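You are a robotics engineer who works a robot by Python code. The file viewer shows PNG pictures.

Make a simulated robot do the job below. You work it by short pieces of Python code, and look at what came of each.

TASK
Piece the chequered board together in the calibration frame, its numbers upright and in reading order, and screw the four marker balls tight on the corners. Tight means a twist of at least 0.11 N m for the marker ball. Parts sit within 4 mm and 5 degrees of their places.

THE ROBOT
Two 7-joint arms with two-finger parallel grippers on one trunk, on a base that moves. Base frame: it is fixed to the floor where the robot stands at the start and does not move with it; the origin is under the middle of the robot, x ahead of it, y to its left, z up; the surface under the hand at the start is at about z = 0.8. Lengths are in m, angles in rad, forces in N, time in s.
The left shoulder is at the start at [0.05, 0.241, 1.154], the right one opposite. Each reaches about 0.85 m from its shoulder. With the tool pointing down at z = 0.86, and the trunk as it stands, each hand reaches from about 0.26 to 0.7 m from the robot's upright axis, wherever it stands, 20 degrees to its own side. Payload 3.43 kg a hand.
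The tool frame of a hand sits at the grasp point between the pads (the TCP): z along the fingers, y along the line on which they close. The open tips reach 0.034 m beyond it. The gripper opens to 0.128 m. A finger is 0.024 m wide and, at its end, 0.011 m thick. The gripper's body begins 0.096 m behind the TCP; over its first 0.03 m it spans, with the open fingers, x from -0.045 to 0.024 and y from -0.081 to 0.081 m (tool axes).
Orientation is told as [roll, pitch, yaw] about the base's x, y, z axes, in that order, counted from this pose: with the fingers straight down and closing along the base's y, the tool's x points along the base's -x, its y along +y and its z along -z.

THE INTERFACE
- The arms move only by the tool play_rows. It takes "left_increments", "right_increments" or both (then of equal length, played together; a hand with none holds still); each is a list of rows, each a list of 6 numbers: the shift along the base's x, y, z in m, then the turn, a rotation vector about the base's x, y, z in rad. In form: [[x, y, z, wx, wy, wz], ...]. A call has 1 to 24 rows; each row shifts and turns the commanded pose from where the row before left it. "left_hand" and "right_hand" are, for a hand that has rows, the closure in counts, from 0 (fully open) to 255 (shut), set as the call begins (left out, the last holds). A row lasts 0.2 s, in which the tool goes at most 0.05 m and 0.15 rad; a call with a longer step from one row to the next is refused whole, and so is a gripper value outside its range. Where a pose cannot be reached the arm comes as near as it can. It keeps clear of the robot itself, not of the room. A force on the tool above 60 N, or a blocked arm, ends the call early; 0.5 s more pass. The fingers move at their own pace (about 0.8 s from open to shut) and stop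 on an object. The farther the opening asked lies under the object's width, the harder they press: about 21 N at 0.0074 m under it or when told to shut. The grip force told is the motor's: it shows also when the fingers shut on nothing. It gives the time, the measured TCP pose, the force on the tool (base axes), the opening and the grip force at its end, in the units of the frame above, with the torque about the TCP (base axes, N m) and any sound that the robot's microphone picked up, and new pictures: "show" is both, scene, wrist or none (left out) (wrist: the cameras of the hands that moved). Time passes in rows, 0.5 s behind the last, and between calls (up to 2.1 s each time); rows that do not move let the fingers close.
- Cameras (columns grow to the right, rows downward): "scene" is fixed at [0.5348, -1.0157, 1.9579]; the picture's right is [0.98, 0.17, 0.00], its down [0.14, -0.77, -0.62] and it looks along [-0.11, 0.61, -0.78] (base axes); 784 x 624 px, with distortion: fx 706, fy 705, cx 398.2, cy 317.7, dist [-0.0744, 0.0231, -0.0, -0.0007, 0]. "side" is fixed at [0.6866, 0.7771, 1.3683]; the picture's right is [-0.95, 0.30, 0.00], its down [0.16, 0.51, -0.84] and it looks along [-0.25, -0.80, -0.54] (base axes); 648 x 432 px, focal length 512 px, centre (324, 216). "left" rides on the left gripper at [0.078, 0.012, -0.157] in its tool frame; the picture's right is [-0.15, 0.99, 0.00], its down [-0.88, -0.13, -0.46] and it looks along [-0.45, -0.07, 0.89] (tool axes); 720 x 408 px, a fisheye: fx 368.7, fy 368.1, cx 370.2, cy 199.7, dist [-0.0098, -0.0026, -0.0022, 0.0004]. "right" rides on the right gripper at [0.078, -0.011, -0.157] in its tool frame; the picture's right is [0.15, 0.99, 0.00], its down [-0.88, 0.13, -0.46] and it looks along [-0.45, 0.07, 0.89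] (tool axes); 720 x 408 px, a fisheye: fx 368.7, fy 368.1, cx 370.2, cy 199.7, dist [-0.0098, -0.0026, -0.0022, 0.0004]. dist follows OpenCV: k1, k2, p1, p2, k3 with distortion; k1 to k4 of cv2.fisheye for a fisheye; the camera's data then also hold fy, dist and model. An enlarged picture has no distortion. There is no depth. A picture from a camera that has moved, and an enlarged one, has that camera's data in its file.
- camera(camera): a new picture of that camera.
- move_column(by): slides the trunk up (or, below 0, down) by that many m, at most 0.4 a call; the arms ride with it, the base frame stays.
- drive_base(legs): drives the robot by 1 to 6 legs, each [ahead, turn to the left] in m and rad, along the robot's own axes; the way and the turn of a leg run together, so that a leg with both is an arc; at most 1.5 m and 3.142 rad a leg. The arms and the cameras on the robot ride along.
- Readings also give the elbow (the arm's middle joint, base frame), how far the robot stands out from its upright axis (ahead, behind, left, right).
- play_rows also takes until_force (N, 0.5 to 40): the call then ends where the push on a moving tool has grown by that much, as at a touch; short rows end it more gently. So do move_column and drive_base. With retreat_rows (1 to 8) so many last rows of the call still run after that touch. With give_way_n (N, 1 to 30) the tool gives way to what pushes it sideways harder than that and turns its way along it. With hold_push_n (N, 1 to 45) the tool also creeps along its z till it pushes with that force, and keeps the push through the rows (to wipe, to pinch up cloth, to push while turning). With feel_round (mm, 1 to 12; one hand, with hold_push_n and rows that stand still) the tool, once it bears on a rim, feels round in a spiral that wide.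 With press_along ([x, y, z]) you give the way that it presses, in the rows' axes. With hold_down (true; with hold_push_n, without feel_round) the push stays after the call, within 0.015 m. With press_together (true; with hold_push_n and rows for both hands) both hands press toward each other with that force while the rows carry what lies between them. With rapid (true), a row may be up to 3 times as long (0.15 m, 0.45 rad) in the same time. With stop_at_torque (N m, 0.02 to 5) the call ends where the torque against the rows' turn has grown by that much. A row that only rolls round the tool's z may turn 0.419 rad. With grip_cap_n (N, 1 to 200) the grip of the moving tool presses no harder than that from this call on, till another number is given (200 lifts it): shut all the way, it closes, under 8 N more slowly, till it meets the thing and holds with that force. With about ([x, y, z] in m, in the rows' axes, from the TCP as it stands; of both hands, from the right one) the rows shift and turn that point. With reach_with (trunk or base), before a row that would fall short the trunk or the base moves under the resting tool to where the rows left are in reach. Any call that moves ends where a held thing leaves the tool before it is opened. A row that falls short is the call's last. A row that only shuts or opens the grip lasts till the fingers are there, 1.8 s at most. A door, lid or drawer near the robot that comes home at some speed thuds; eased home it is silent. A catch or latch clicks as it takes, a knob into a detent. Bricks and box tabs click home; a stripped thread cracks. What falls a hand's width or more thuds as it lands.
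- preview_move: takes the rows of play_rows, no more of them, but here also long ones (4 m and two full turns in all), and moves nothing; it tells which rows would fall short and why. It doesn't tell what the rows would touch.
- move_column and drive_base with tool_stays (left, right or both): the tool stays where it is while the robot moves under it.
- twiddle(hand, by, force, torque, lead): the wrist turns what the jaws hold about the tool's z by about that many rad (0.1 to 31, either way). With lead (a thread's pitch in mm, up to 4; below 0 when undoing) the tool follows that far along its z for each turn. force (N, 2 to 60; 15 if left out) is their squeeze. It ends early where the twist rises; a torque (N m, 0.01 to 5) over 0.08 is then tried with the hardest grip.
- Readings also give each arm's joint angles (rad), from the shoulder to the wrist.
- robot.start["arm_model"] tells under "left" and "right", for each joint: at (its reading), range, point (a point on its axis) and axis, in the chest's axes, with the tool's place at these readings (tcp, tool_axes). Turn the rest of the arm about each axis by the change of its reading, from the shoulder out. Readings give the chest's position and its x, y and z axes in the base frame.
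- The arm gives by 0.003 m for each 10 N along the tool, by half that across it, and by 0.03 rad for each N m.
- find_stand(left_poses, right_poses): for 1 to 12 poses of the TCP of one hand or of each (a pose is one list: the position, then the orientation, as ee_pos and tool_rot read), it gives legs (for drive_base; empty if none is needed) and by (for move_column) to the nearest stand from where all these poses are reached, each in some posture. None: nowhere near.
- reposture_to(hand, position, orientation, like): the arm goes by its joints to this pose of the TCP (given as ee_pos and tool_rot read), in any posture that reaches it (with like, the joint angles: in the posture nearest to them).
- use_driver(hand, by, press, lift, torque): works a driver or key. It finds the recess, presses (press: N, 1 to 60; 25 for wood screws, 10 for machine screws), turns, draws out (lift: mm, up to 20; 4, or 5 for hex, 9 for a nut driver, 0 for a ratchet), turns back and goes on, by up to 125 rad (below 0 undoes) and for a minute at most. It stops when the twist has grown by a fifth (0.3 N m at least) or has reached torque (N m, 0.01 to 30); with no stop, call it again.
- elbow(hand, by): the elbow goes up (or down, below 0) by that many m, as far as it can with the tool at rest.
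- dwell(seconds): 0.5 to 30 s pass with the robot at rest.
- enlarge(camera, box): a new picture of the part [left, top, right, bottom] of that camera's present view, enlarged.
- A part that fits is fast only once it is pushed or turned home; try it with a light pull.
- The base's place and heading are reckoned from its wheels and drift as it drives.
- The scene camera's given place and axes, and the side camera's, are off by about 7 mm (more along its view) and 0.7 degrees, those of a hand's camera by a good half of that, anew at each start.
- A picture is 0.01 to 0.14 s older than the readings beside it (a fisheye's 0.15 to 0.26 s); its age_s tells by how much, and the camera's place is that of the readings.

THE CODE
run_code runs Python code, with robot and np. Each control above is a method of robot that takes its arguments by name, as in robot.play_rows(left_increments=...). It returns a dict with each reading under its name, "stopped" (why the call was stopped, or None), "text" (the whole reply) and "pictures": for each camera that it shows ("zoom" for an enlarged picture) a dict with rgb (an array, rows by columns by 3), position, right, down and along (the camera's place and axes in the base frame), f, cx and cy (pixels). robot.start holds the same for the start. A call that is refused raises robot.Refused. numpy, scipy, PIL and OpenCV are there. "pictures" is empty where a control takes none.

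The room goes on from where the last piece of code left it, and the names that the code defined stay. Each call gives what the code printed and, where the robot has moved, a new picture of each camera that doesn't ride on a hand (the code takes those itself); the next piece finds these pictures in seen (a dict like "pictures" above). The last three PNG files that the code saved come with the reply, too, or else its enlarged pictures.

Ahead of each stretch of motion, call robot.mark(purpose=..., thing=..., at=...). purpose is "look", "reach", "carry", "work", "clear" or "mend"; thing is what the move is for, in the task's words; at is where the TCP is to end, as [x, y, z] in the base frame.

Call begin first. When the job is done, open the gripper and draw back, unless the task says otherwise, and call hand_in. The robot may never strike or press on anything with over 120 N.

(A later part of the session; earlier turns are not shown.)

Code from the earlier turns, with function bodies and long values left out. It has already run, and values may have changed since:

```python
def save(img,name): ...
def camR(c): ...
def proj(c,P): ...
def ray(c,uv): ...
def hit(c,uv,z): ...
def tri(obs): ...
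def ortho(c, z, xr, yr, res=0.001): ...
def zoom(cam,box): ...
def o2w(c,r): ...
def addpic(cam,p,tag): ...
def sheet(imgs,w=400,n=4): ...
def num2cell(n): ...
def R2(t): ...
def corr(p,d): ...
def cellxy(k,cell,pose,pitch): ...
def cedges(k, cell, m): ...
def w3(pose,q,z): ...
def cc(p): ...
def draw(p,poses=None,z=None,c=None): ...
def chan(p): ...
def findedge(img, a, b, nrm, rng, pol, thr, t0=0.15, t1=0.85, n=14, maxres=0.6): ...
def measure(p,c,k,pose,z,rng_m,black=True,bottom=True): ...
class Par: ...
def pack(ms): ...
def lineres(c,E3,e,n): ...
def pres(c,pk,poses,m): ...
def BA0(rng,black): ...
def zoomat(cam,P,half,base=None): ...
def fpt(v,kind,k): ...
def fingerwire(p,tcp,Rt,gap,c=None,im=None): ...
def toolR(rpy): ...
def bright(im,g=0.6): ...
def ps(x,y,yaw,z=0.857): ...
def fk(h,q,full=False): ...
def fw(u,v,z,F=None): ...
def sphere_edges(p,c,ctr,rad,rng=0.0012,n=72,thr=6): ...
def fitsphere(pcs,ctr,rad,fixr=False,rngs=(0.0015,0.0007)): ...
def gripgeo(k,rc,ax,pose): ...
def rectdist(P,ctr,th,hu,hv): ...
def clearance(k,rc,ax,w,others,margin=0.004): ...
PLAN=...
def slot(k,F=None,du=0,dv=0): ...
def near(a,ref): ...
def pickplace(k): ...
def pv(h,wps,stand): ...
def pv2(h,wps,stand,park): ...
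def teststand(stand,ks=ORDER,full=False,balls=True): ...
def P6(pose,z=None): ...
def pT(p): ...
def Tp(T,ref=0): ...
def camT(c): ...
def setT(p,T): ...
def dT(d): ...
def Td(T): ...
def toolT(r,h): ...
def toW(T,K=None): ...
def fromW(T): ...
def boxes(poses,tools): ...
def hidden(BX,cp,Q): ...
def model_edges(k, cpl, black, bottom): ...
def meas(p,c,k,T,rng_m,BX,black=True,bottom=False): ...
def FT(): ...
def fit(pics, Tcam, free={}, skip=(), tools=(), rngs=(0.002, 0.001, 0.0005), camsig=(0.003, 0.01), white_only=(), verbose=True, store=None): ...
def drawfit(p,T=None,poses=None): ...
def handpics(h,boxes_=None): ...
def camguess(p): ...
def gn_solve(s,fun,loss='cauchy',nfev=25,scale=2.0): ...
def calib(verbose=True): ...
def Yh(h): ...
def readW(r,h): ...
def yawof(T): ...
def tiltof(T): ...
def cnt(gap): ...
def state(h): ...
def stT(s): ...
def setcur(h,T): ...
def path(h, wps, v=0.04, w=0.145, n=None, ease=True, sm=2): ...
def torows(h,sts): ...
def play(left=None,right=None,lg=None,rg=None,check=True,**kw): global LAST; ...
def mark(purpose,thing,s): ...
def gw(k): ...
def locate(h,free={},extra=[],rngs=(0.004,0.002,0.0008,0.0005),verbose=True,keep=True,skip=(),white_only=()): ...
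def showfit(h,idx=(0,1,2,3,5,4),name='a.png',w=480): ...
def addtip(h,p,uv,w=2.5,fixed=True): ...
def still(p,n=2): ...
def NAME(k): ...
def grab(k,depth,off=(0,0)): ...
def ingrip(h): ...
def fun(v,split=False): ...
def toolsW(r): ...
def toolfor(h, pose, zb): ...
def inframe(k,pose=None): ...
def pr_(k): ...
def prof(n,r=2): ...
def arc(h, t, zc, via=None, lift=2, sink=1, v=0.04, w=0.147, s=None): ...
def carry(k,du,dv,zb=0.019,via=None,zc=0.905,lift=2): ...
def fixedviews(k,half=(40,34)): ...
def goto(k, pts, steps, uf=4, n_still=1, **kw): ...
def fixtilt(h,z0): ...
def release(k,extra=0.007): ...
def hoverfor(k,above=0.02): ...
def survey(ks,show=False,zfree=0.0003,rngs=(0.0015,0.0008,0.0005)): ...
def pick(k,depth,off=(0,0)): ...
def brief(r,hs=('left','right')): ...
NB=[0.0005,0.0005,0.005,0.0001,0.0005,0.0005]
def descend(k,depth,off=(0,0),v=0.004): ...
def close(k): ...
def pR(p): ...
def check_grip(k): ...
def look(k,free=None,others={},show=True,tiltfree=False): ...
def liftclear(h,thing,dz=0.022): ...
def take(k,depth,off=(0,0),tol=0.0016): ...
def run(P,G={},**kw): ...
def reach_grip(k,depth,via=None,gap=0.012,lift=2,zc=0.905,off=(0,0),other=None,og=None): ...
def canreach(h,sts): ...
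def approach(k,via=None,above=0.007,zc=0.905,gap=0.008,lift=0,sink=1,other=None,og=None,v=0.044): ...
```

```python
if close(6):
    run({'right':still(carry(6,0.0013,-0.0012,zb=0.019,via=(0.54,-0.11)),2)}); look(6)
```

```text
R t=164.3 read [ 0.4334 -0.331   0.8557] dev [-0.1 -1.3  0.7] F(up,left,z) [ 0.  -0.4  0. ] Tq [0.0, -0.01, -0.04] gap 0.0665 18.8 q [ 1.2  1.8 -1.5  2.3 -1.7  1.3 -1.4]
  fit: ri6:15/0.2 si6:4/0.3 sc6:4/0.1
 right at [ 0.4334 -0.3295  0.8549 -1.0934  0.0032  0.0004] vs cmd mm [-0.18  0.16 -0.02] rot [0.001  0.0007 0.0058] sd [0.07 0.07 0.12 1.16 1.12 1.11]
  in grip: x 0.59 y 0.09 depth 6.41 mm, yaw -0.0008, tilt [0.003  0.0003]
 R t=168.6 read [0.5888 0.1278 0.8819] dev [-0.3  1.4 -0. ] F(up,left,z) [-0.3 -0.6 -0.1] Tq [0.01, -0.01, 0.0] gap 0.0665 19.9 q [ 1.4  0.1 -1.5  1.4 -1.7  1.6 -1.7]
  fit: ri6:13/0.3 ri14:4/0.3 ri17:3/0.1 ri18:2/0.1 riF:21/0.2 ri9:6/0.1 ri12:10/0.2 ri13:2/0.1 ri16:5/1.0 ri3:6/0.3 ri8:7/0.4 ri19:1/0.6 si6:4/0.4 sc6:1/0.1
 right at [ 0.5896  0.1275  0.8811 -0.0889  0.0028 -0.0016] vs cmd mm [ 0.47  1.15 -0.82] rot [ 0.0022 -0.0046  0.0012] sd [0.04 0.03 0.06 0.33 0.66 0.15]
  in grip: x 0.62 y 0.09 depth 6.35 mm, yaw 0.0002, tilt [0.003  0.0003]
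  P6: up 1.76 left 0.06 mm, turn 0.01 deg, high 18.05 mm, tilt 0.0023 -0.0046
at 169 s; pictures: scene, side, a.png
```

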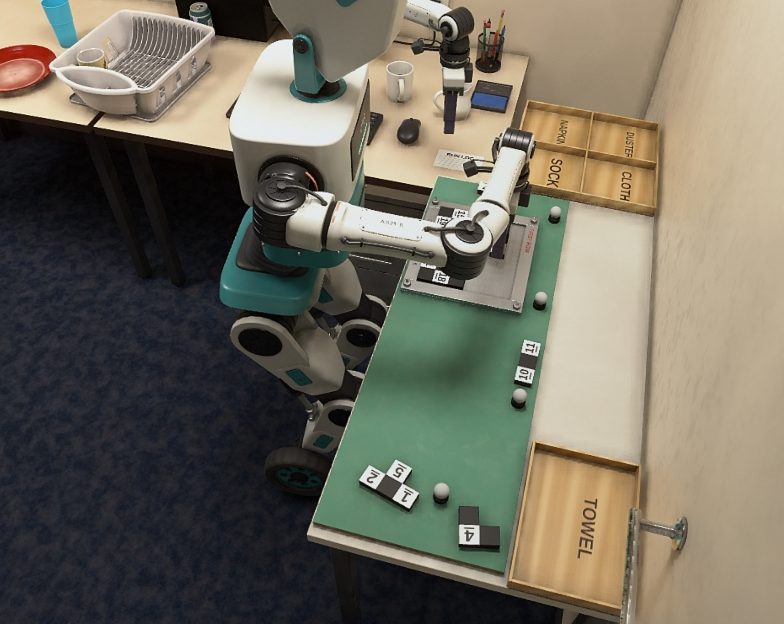

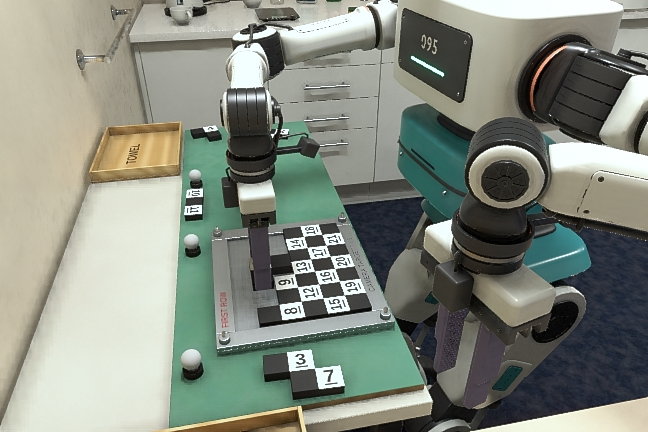

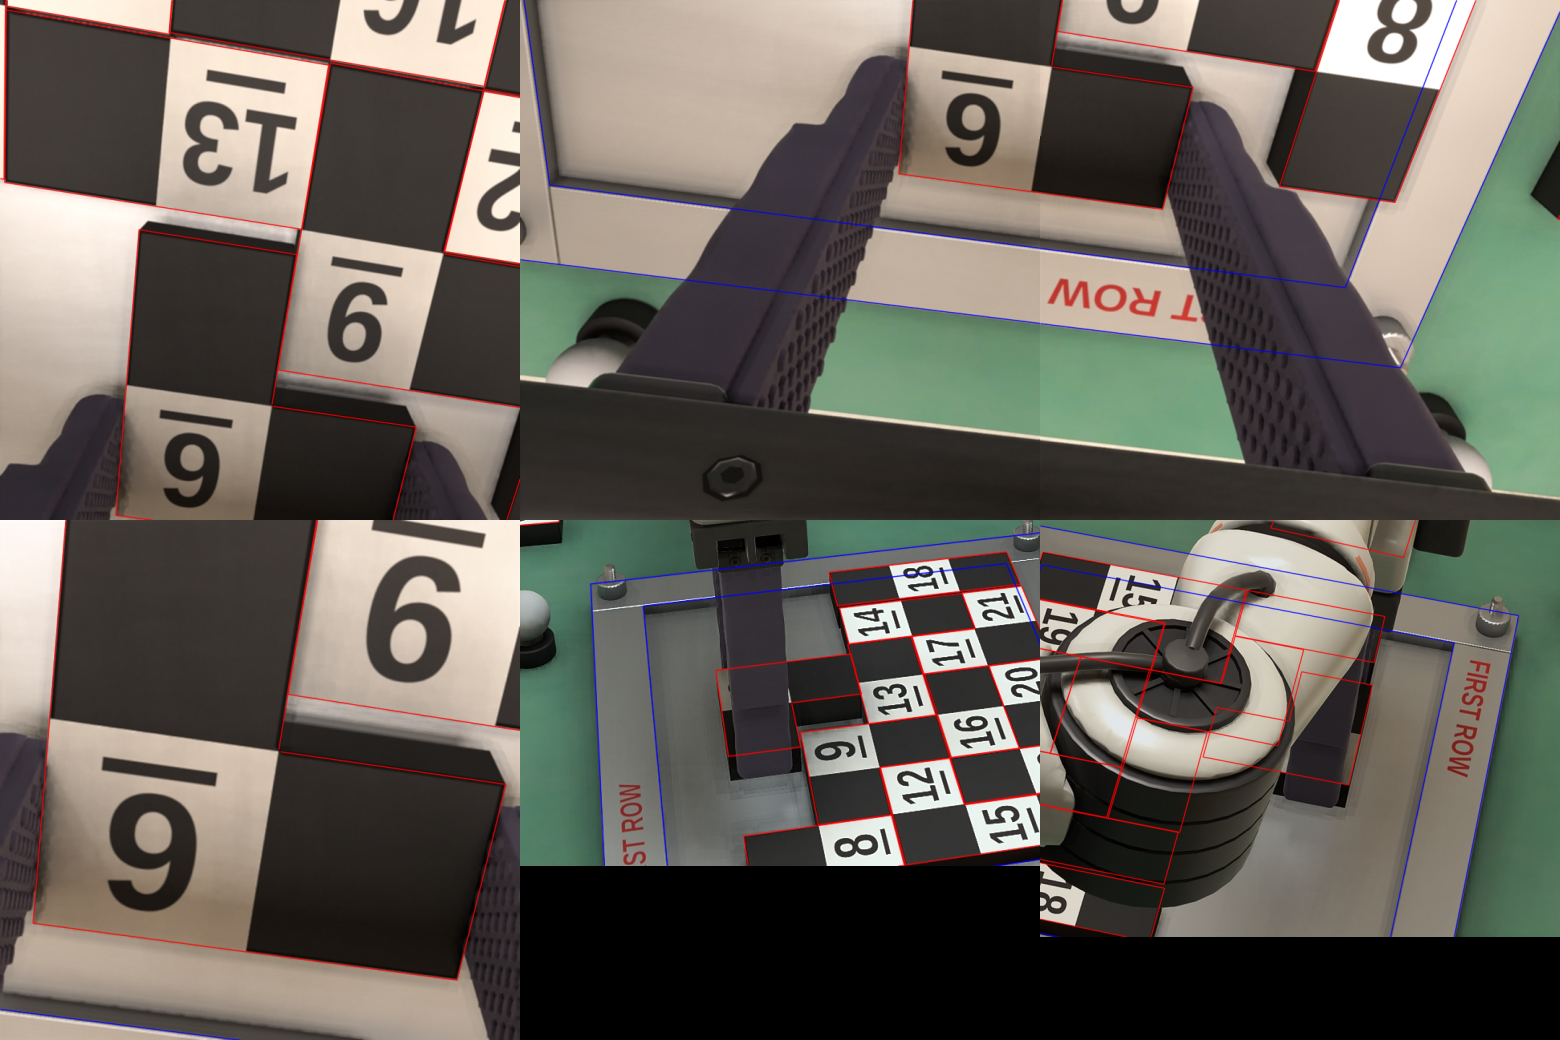

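```python
goto(6,[(1.3,-1.0,12),(0.5,-1.1,3.0),(-1.6,-1.1,0.8)],[2,2,5],uf=3,n_still=2); look(6,others={9:NB,13:NB})
```

```text
R t=171.0 read [0.5865 0.1261 0.8641] dev [ 0.3 -0.6  0.3] F(up,left,z) [ 1.3  0.8 -0.4] Tq [0.02, -0.06, 0.03] gap 0.0665 19.8 q [ 1.4  0.1 -1.5  1.4 -1.7  1.6 -1.6]
  fit: ri6:13/0.4 ri14:4/0.2 ri17:3/1.6 ri18:2/0.6 riF:19/0.2 ri9:12/0.2 ri12:9/0.3 ri13:4/0.0 ri16:4/1.1 ri3:3/0.2 ri8:7/0.3 ri19:1/0.4 si6:4/0.4 si9:4/0.3 si13:4/0.1 sc6:1/1.0
 right at [ 0.5859  0.1256  0.8645 -0.0902  0.0014  0.0053] vs cmd mm [-0.35 -1.07  0.68] rot [ 0.0008  0.0024 -0.0011] sd [0.03 0.03 0.05 0.43 0.65 0.16]
  in grip: x 0.60 y 0.10 depth 6.29 mm, yaw -0.0010, tilt [0.003  0.0003]
  P6: up -1.90 left -2.18 mm, turn 0.00 deg, high 1.45 mm, tilt 0.0008 0.0024
  P9: up -1.33 left 0.71 mm, turn -0.32 deg, high 0.01 mm, tilt 0.0016 -0.0002
  P13: up -1.32 left 1.32 mm, turn 0.06 deg, high -0.02 mm, tilt 0.0000 0.0006
at 171 s; pictures: scene, side, a.png
```

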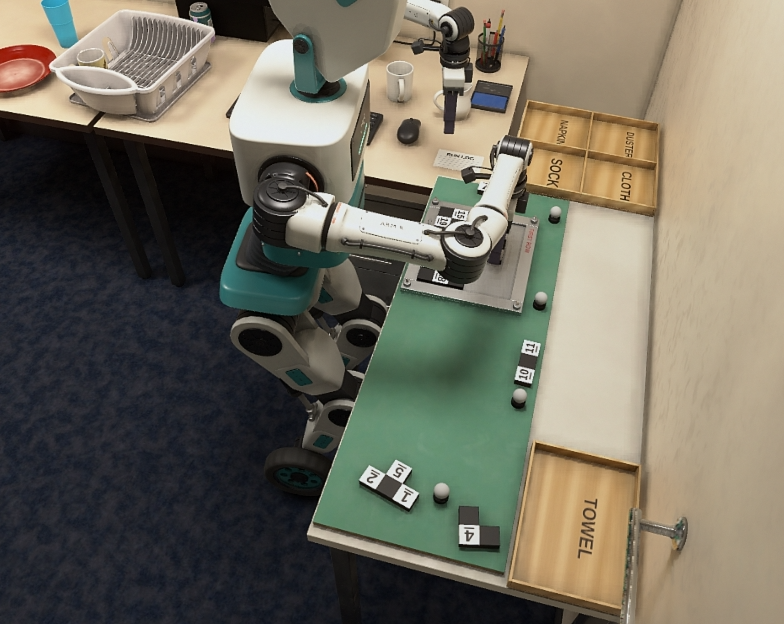

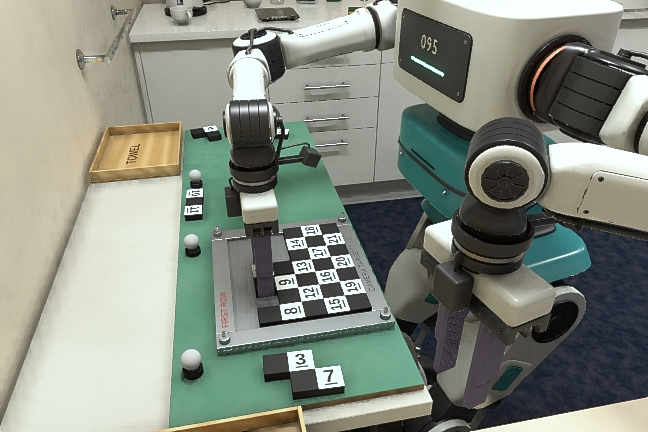

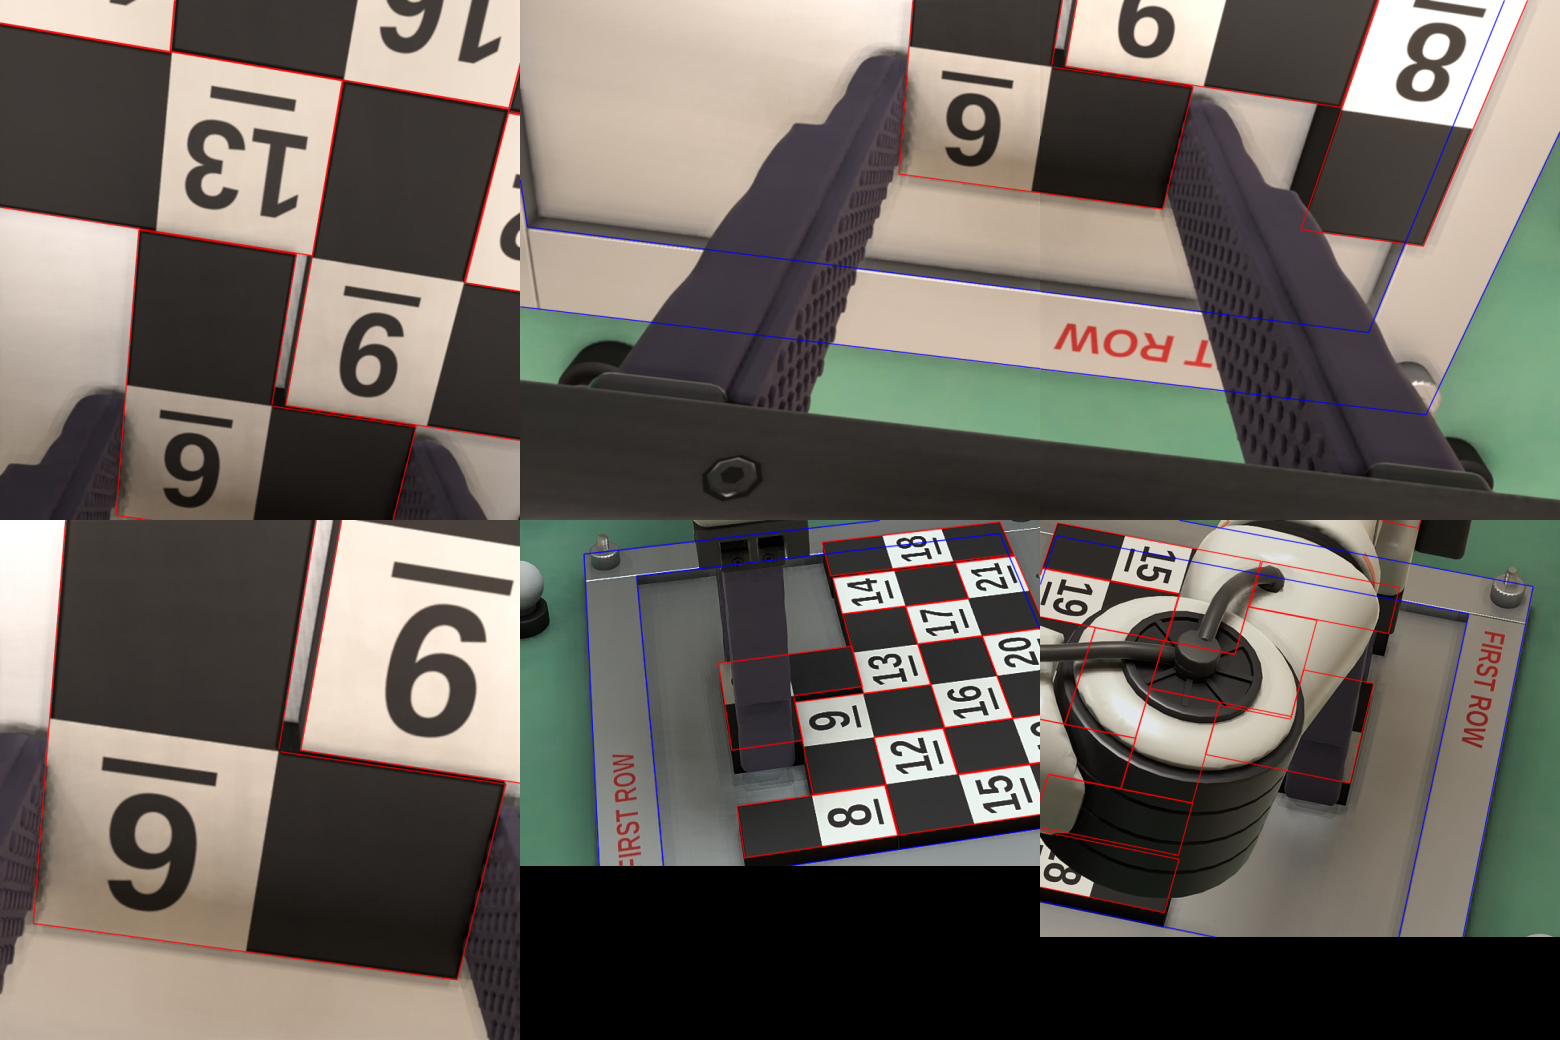

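```python
release(6); liftclear('right',NAME(6),0.024)
approach(1,via=(0.53,-0.17),sink=2,gap=0.010)
survey([6,9,13,8,16,17,20,19,12,14,18]); check_grip(1)
```

```text
R t=172.0 read [0.5864 0.1263 0.8642] dev [ 0.5  0.7 -0.3] F(up,left,z) [-0.9 -0.5 -0.1] Tq [0.02, 0.0, 0.01] gap 0.0746 0.0 q [ 1.4  0.1 -1.5  1.4 -1.7  1.6 -1.6]
 R t=172.8 read [0.5852 0.127  0.8888] dev [-0.7  1.3  0.3] F(up,left,z) [ 1.1  0.1 -0.2] Tq [-0.04, -0.01, 0.01] gap 0.0746 0.1 q [ 1.4  0.1 -1.5  1.4 -1.7  1.6 -1.6]
 R t=177.3 read [ 0.4492 -0.4781  0.8677] dev [ 0.6  1.4 -0.6] F(up,left,z) [-0.1  0.3  0.1] Tq [-0.04, 0.03, 0.0] gap 0.1116 0.1 q [ 1.2  1.9 -1.5  1.9 -1.6  1.3 -1.1]
  fit: si6:15/0.2 si9:15/0.2 si8:8/0.2 si12:18/0.1 si13:16/0.1 si14:11/0.1 si16:13/0.1 si17:20/0.1 si19:7/0.1 si20:9/0.1 si18:8/0.1 sc6:16/0.4 sc9:16/0.3 sc8:10/0.2 sc12:22/0.2 sc13:16/0.3 sc14:15/0.4 sc16:16/0.3 sc17:24/0.3 sc19:8/0.2 sc20:12/0.3 sc18:8/0.2
  P6: up -1.81 left -2.30 mm, turn -0.01 deg, high -0.05 mm, tilt 0.0012 -0.0005
  P9: up -1.31 left 0.69 mm, turn -0.37 deg, high -0.01 mm, tilt 0.0004 -0.0000
  P13: up -1.28 left 1.25 mm, turn 0.02 deg, high -0.05 mm, tilt 0.0001 0.0000
  P8: up -0.54 left 0.47 mm, turn -0.03 deg, high -0.05 mm, tilt -0.0011 0.0005
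  P16: up -0.90 left 1.00 mm, turn -0.01 deg, high -0.05 mm, tilt 0.0000 -0.0001
  P17: up -0.68 left 1.49 mm, turn 0.01 deg, high -0.07 mm, tilt 0.0003 -0.0003
  P20: up -0.43 left 1.00 mm, turn -0.06 deg, high -0.05 mm, tilt 0.0002 -0.0013
  P19: up -0.46 left 0.45 mm, turn 0.03 deg, high -0.06 mm, tilt -0.0011 -0.0007
  P12: up -0.64 left 0.44 mm, turn -0.05 deg, high -0.05 mm, tilt 0.0001 -0.0010
  P14: up -1.05 left 1.76 mm, turn 0.07 deg, high -0.05 mm, tilt -0.0002 0.0002
  P18: up -0.30 left 0.25 mm, turn -0.12 deg, high -0.09 mm, tilt 0.0003 0.0010
  fit: ri1:38/0.2 ri4:3/1.0
 right at [ 0.4479 -0.4777  0.8681 -1.9444  0.004   0.0075] vs cmd mm [-0.64  1.81 -0.18] rot [ 0.004   0.0075 -0.0012] sd [0.05 0.03 0.07 0.55 1.02 0.32]
  in grip: x -1.49 y 1.60 depth -6.80 mm, yaw -0.0012, tilt [ 0.0009 -0.0085]
at 177 s; pictures: scene, side, a.png
```

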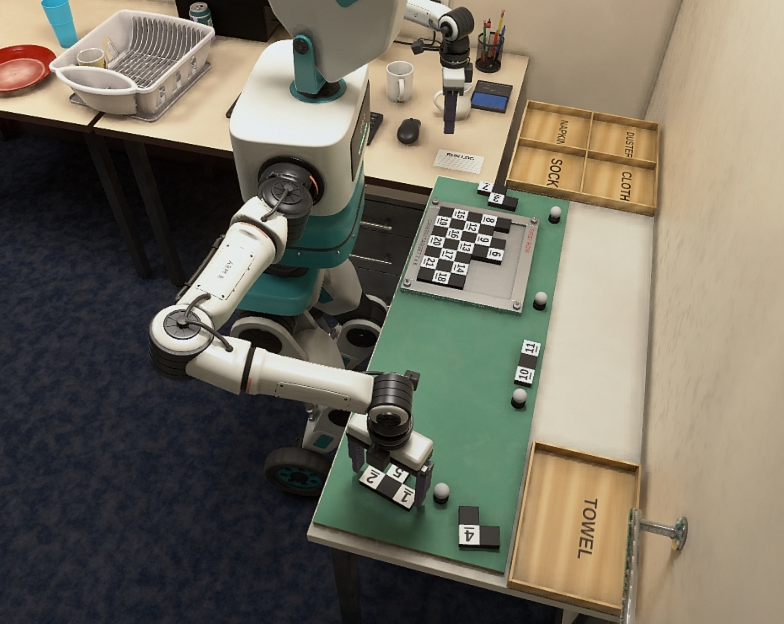

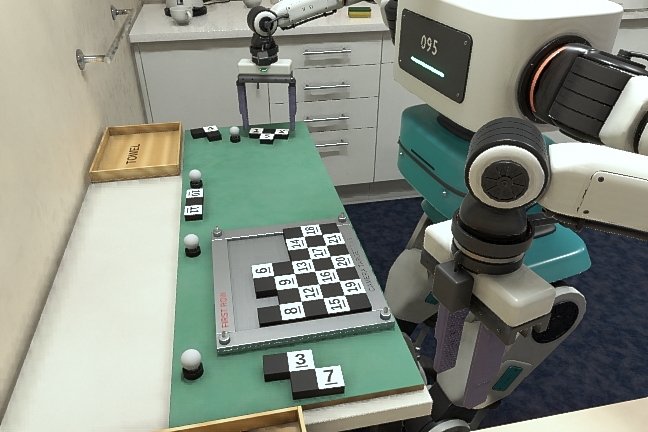

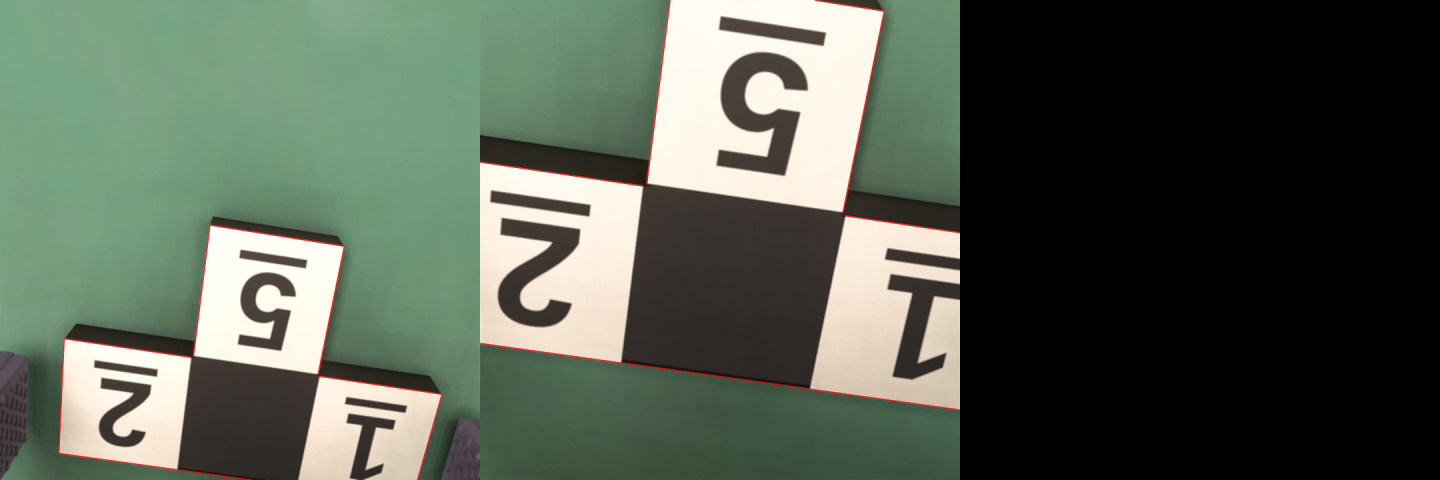

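```python
if take(1,0.006):
    run({'right':still(carry(1,0.0010,-0.0011,zb=0.019,via=(0.53,-0.15),zc=0.908,lift=3),2)}); look(1,tiltfree=True)
```

```text
R t=178.7 read [ 0.4499 -0.4814  0.8548] dev [ 1.3 -1.9 -0.5] F(up,left,z) [0.1 1.  1.1] Tq [0.01, -0.02, -0.02] gap 0.1116 0.1 q [ 1.2  1.8 -1.5  1.9 -1.6  1.3 -1.1]
 right at [ 0.4493 -0.4806  0.8552 -1.9441  0.0037  0.0066] vs cmd mm [ 0.75 -1.06 -0.14] rot [ 0.0018  0.0028 -0.0008] sd [0.04 0.02 0.06 0.56 1.01 0.34]
  in grip: x 0.69 y -0.87 depth 6.13 mm, yaw -0.0008, tilt [ 0.0011 -0.0075]
 R t=179.7 read [ 0.4499 -0.481   0.8549] dev [ 0.6 -0.4 -0.3] F(up,left,z) [0.8 0.1 0.1] Tq [-0.03, -0.01, 0.02] gap 0.1004 19.1 q [ 1.2  1.8 -1.5  1.9 -1.6  1.3 -1.1]
  fit: ri1:32/0.3 ri4:2/0.3 si1:11/0.1 sc1:4/0.2
 right at [ 0.4492 -0.4803  0.8554 -1.9437 -0.0029  0.0041] vs cmd mm [-0.16  0.28  0.23] rot [-0.0067 -0.0025  0.0004] sd [0.05 0.04 0.08 0.64 0.96 0.54]
  in grip: x 0.52 y 0.02 depth 5.92 mm, yaw -0.0015, tilt [-0.0045 -0.0007]
 R t=184.6 read [0.6267 0.1748 0.8815] dev [-0.4  0.2 -0.9] F(up,left,z) [ 0.  -0.1 -0.9] Tq [0.01, -0.02, 0.0] gap 0.1004 18.8 q [ 1.4 -0.1 -1.5  1.1 -1.7  1.6 -1.8]
  fit: ri1:25/0.2 ri6:6/0.3 ri9:4/0.1 ri13:4/0.4 ri14:2/0.2 riF:16/0.4 ri8:6/0.3 ri12:4/0.3 ri3:11/0.3 si1:6/0.9 sc1:6/0.5
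 right at [ 0.6268  0.1747  0.8811 -0.0964  0.0016  0.0026] vs cmd mm [-0.29  0.1  -1.33] rot [ 0.0027  0.007  -0.0056] sd [0.04 0.03 0.06 0.35 0.75 0.15]
  seen tilt in grip [-0.0072 -0.0024] assumed [-0.0045 -0.0007]
  in grip: x 0.54 y 0.02 depth 5.81 mm, yaw -0.0017, tilt [-0.0045 -0.0007]
  P1: up 0.48 left -0.92 mm, turn -0.31 deg, high 17.63 mm, tilt 0.0028 0.0070
at 185 s; pictures: scene, side, a.png
```

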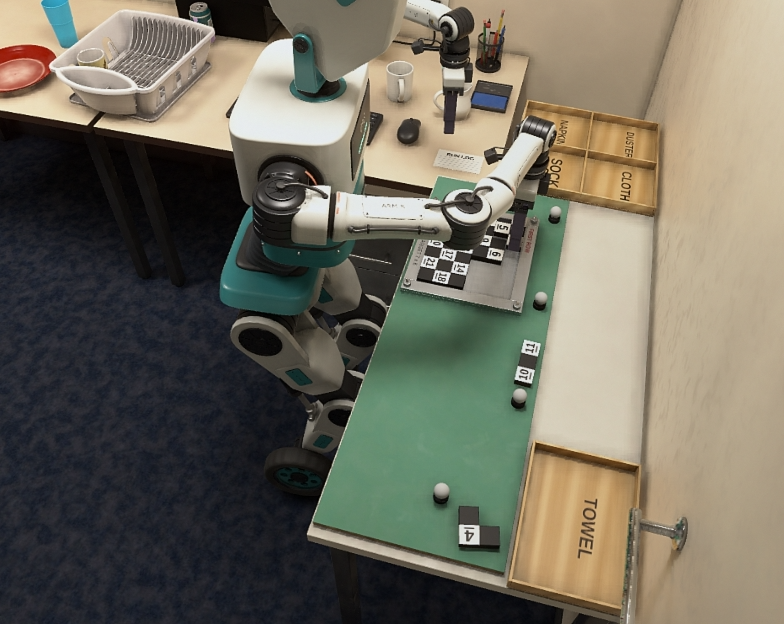

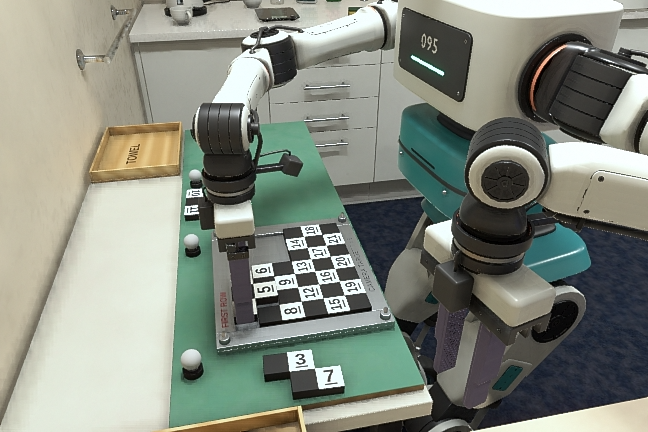

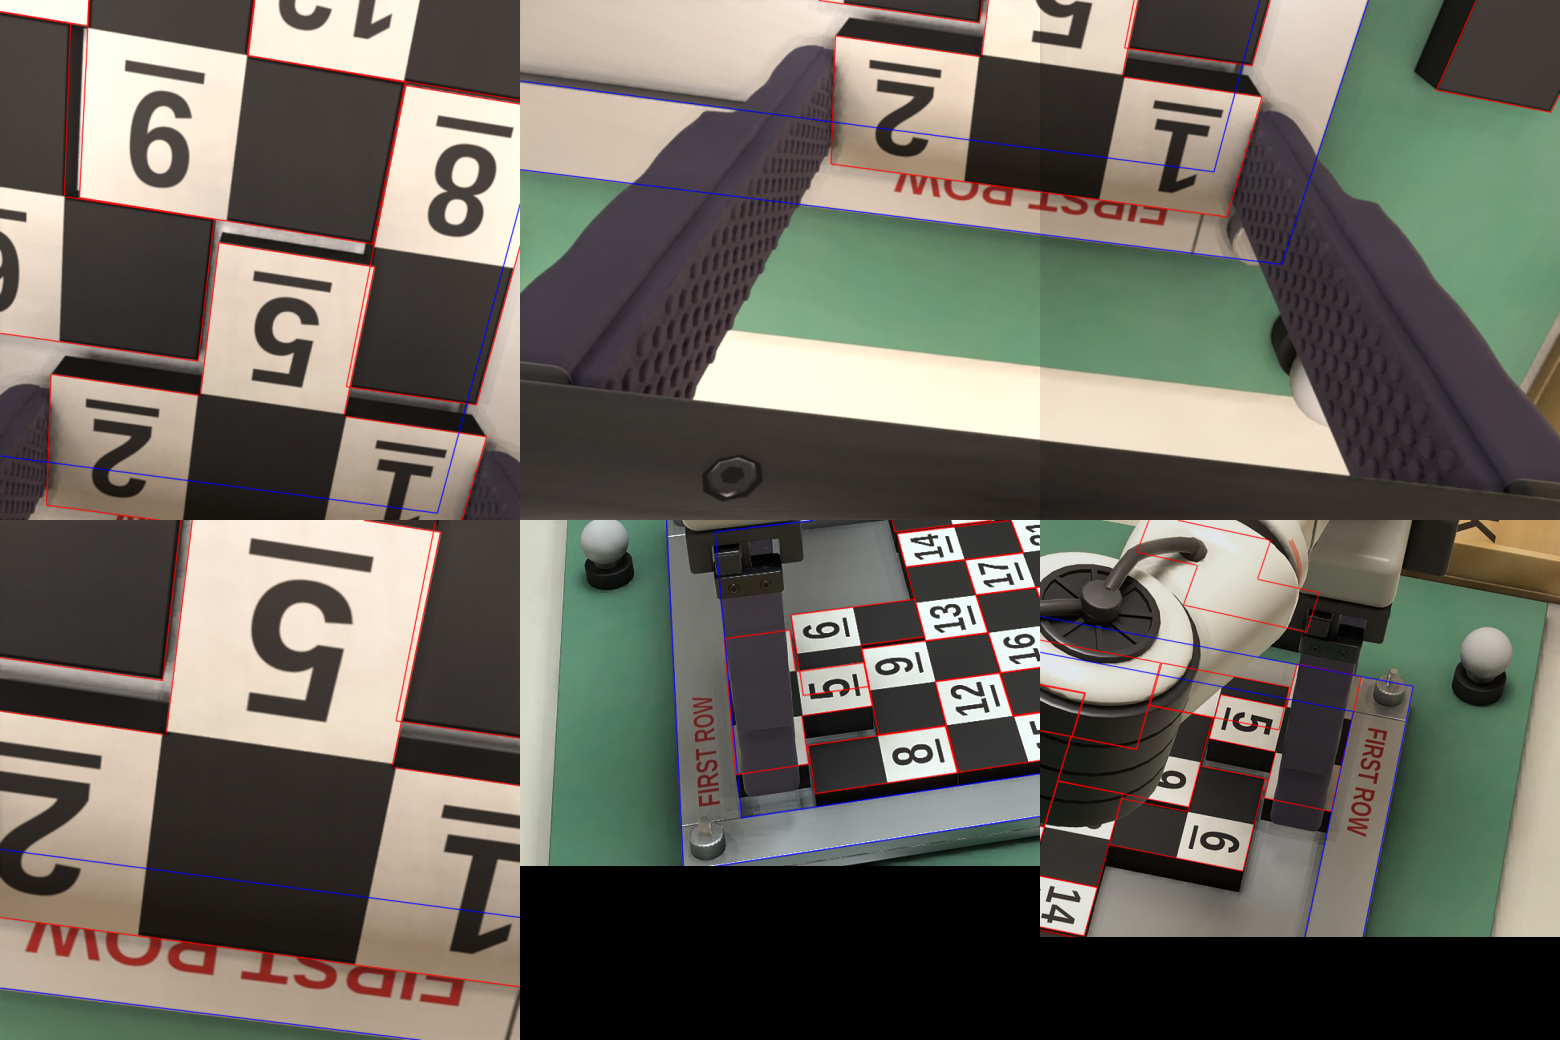

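```python
goto(1,[(0.6,-0.9,13),(-1.2,-0.8,8.8)],[2,4],uf=3,n_still=2); look(1,others={8:NB,6:NB,9:NB})
```

```text
R t=186.4 read [0.6258 0.1744 0.8745] dev [ 0.8 -0.6  2.1] F(up,left,z) [-0.7 -0.2 -0.5] Tq [-0.02, -0.01, 0.0] gap 0.1004 19.1 q [ 1.4 -0.1 -1.5  1.1 -1.7  1.6 -1.8]
  fit: ri1:28/0.3 ri6:6/0.4 ri9:4/0.2 ri13:4/0.2 ri14:2/0.5 riF:15/0.5 ri8:6/0.3 ri12:4/0.2 ri3:11/0.3 si1:8/0.4 si6:3/0.2 si9:4/0.1 si8:4/0.1 sc1:7/0.3 sc6:4/0.3 sc9:1/0.1
 right at [ 0.6255  0.1738  0.874  -0.0891  0.0026 -0.0066] vs cmd mm [ 0.48 -1.26  1.67] rot [ 0.0037 -0.0022  0.0019] sd [0.03 0.03 0.06 0.36 0.65 0.16]
  in grip: x 0.61 y 0.01 depth 5.96 mm, yaw -0.0013, tilt [-0.0045 -0.0007]
  P1: up -0.63 left -1.93 mm, turn 0.08 deg, high 10.61 mm, tilt 0.0037 -0.0022
  P8: up -0.54 left 0.48 mm, turn -0.02 deg, high -0.05 mm, tilt -0.0011 0.0005
  P6: up -1.84 left -2.29 mm, turn 0.07 deg, high -0.00 mm, tilt 0.0012 -0.0005
  P9: up -1.31 left 0.71 mm, turn -0.31 deg, high 0.01 mm, tilt 0.0004 -0.0000
at 186 s; pictures: scene, side, a.png
```

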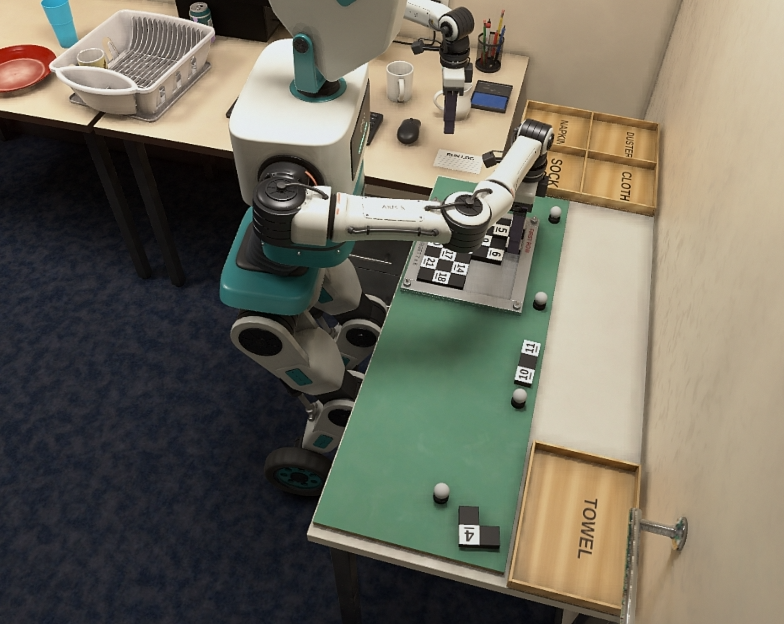

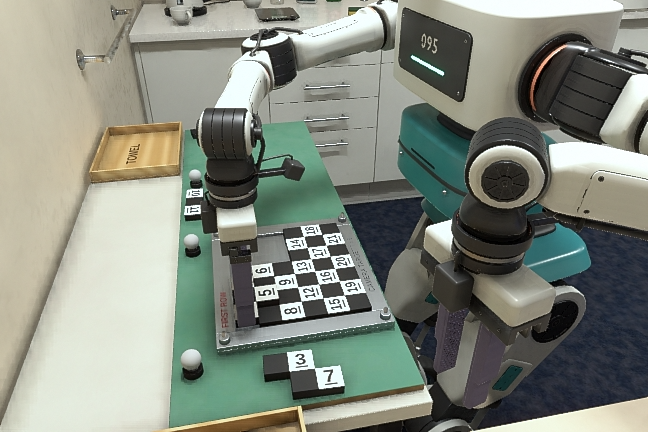

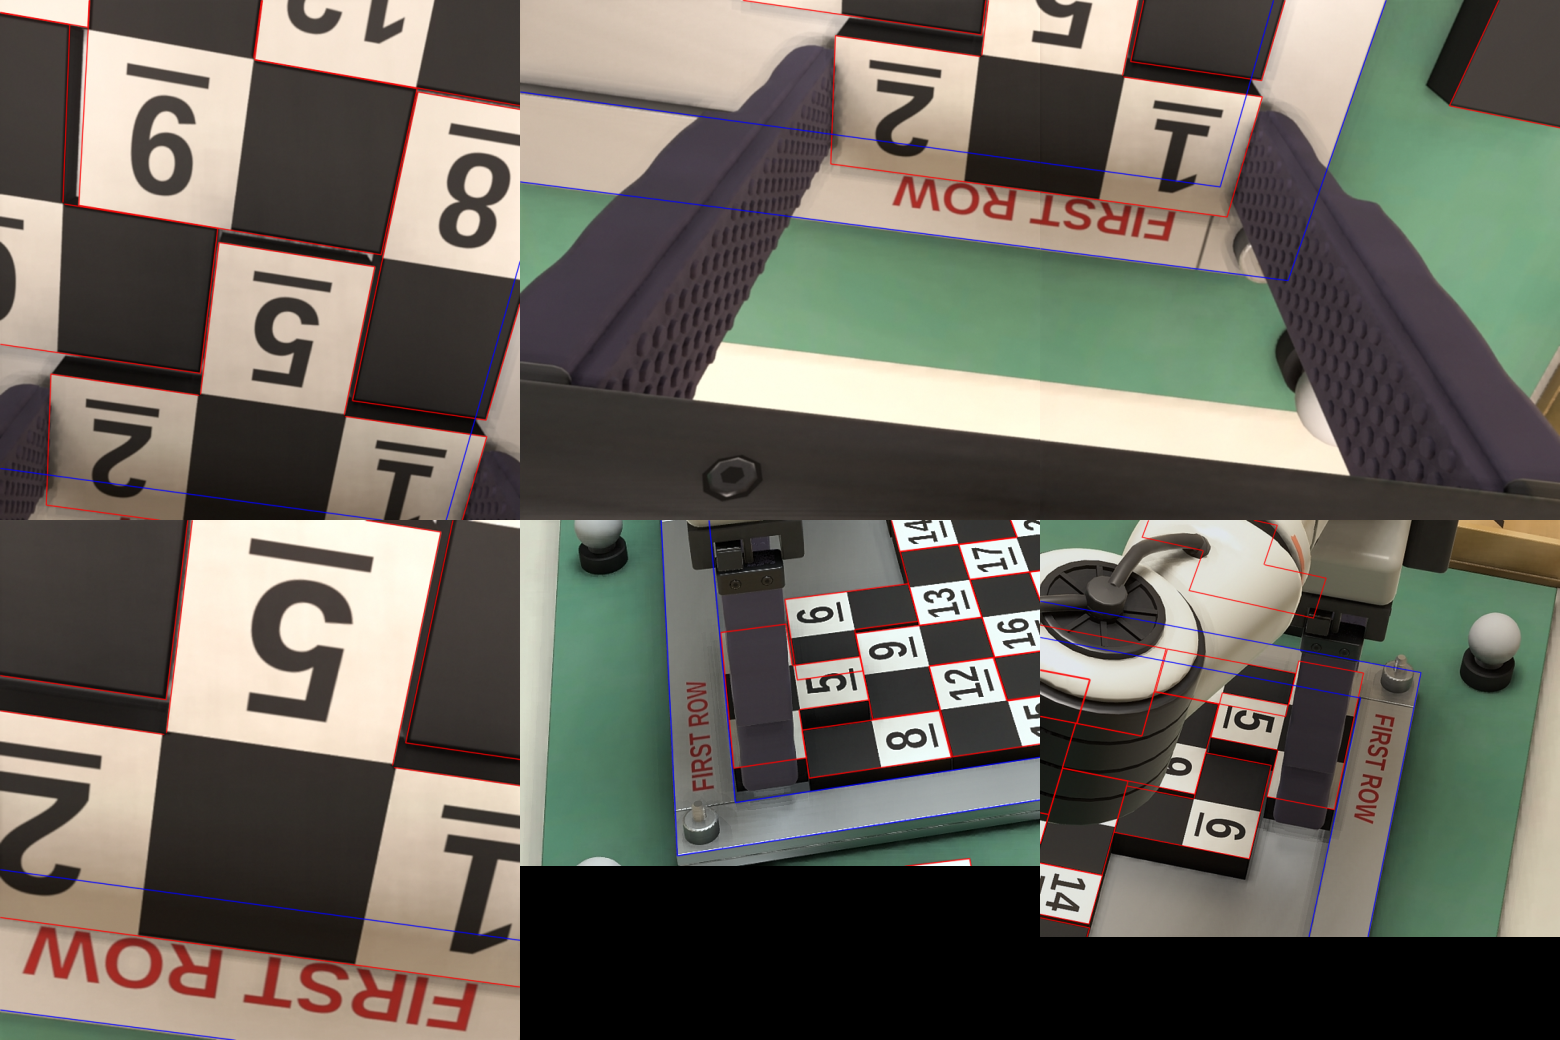

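```python
goto(1,[(-1.1,-1.3,4),(-1.0,0.55,1.1)],[3,4],uf=3,n_still=2); look(1,others={8:NB,6:NB})
```

```text
R t=188.4 read [0.6258 0.1772 0.8629] dev [ 0.4  0.7 -1.6] F(up,left,z) [ 0.  -2.4  1.2] Tq [-0.05, -0.05, -0.07] gap 0.1004 18.2 q [ 1.4 -0.1 -1.5  1.1 -1.7  1.5 -1.8]
  fit: ri1:30/0.3 ri6:6/0.4 ri9:7/0.2 ri13:3/0.7 ri14:1/0.3 riF:12/0.4 ri8:6/0.2 ri12:3/0.2 ri3:10/0.2 si1:6/0.3 si6:3/0.3 si8:4/0.2 sc1:7/0.2 sc6:4/0.2
 right at [ 0.6262  0.1765  0.864  -0.0905 -0.007  -0.0079] vs cmd mm [ 0.83  0.05 -0.5 ] rot [-0.0058 -0.0035  0.0001] sd [0.03 0.03 0.06 0.45 0.69 0.15]
  in grip: x 0.60 y 0.01 depth 5.92 mm, yaw -0.0015, tilt [-0.0045 -0.0007]
  P1: up -0.05 left 0.51 mm, turn 0.02 deg, high 0.52 mm, tilt -0.0058 -0.0035
  P8: up -0.53 left 0.45 mm, turn -0.02 deg, high -0.08 mm, tilt -0.0011 0.0005
  P6: up -1.83 left -2.31 mm, turn 0.06 deg, high -0.13 mm, tilt 0.0013 -0.0005
at 188 s; pictures: scene, side, a.png
```

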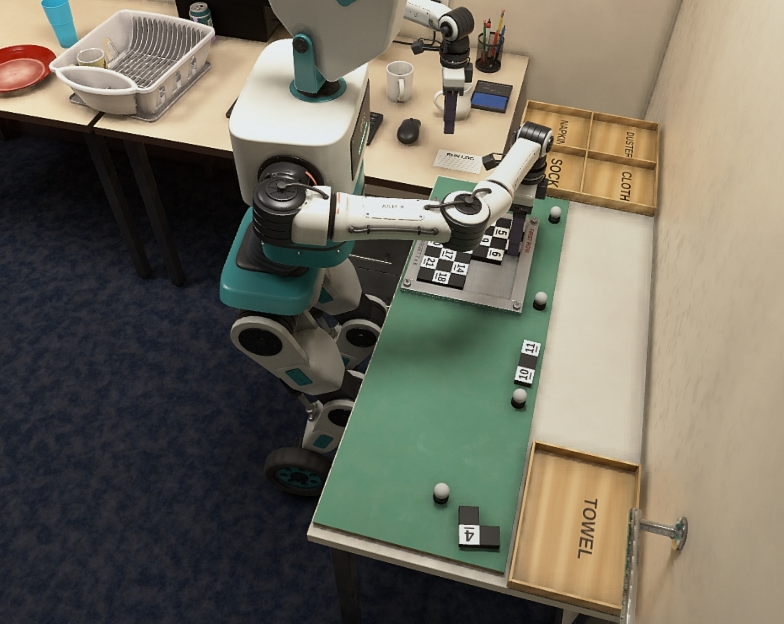

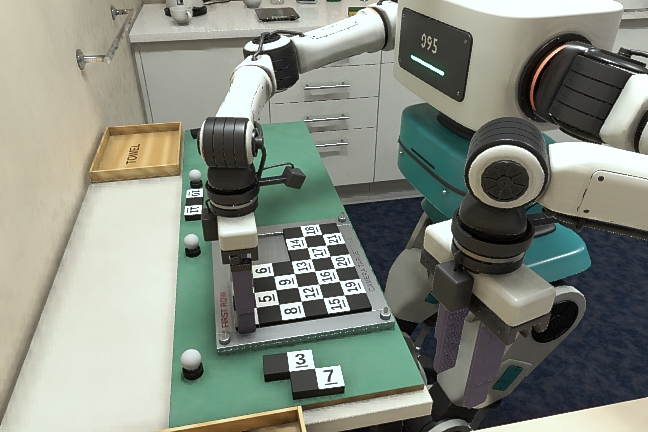

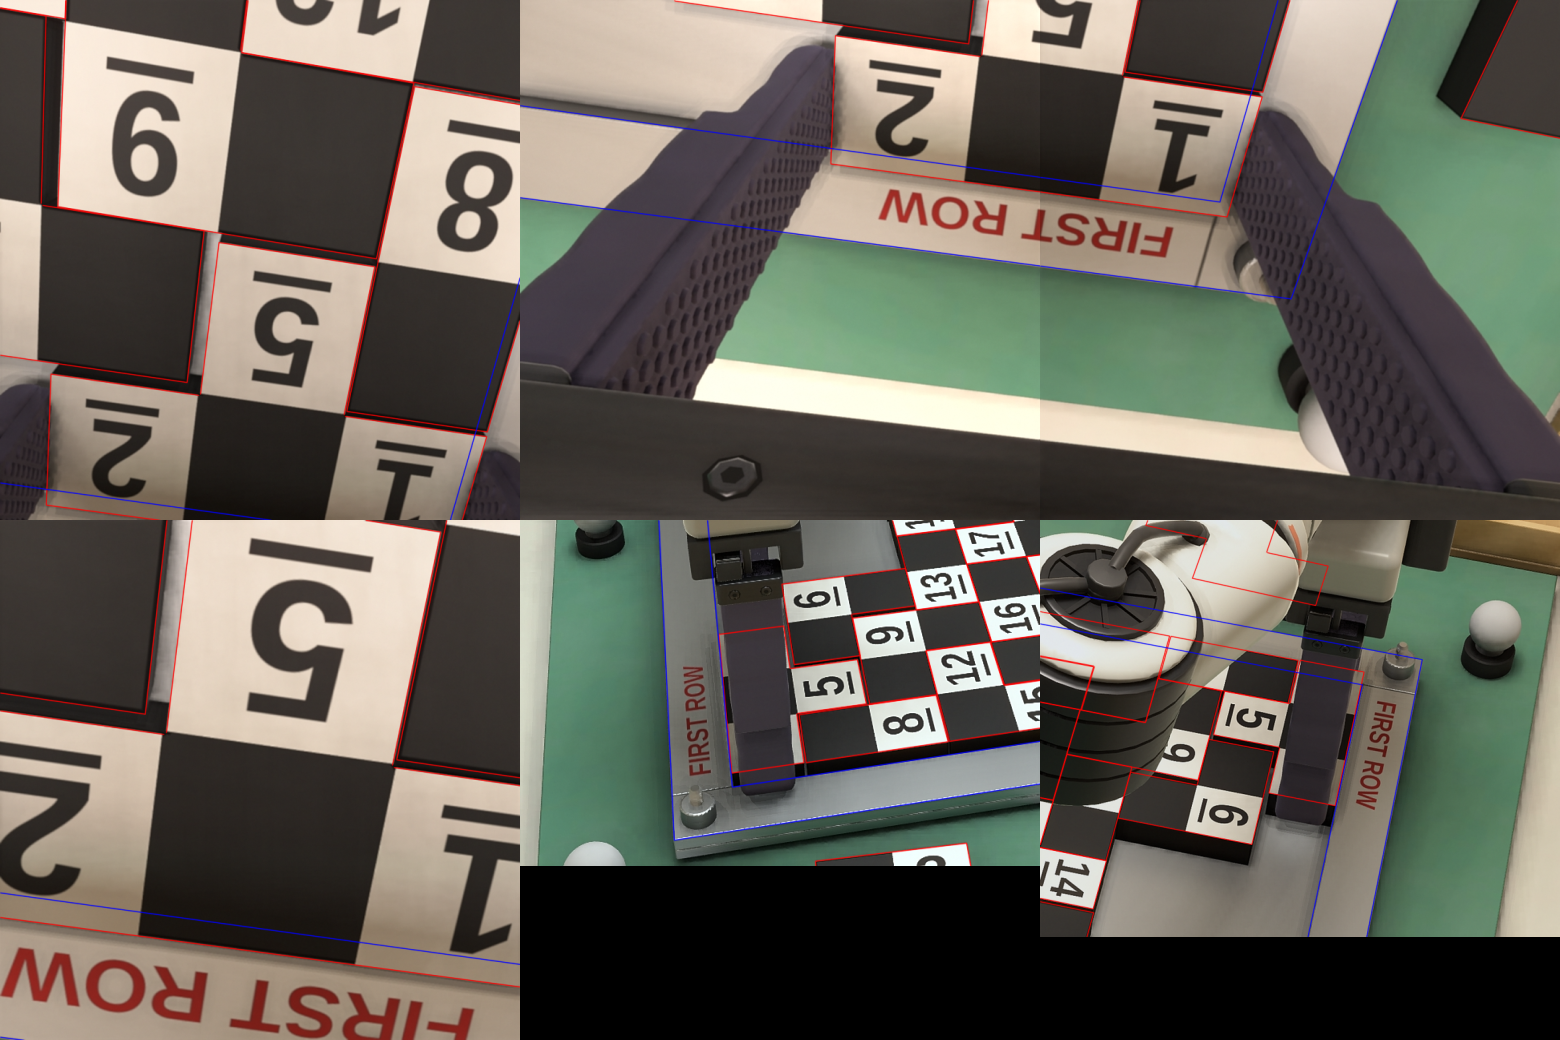

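```python
release(1)
PLAN[10]=('right',(2,5),'v',3,-7,-185)
print(clearance(10,(2,5),'v',3,[],margin=0.004))
approach(10,via=(0.625,0.0),sink=2,lift=2,gap=0.008,zc=0.908)
survey([1,6,8]); check_grip(10)
```

```text
R t=189.3 read [0.6256 0.1781 0.8625] dev [-0.6  1.6 -1.5] F(up,left,z) [0.  0.  0.5] Tq [0.0, -0.05, -0.02] gap 0.1085 0.0 q [ 1.4 -0.2 -1.5  1.1 -1.7  1.5 -1.8]
[('C', np.float64(12.3)), ('frame', np.float64(57.7))]
 R t=192.8 read [ 0.6725 -0.1659  0.8693] dev [0.5 1.2 1. ] F(up,left,z) [ 0.9 -0.   0. ] Tq [0.0, 0.02, -0.02] gap 0.1101 0.1 q [ 1.4  0.8 -1.5  1.6 -1.7  1.5 -2.2]
  fit: si1:21/0.2 si6:15/0.1 si8:8/0.2 sc1:30/0.3 sc6:16/0.4 sc8:10/0.2
  P1: up -0.13 left 0.46 mm, turn -0.03 deg, high -0.03 mm, tilt 0.0003 0.0003
  P6: up -1.81 left -2.29 mm, turn -0.02 deg, high -0.05 mm, tilt 0.0014 -0.0007
  P8: up -0.54 left 0.47 mm, turn -0.03 deg, high -0.04 mm, tilt -0.0010 0.0002
  fit: ri10:29/0.2 riF:5/0.2
 right at [ 0.672  -0.1661  0.8689 -0.1243  0.0028  0.0006] vs cmd mm [-0.04  1.02  0.61] rot [0.0028 0.0006 0.0048] sd [0.05 0.05 0.08 1.07 1.07 0.54]
  in grip: x -0.20 y -1.13 depth -7.61 mm, yaw 0.0048, tilt [0.001  0.0027]
at 193 s; pictures: scene, side, a.png
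```

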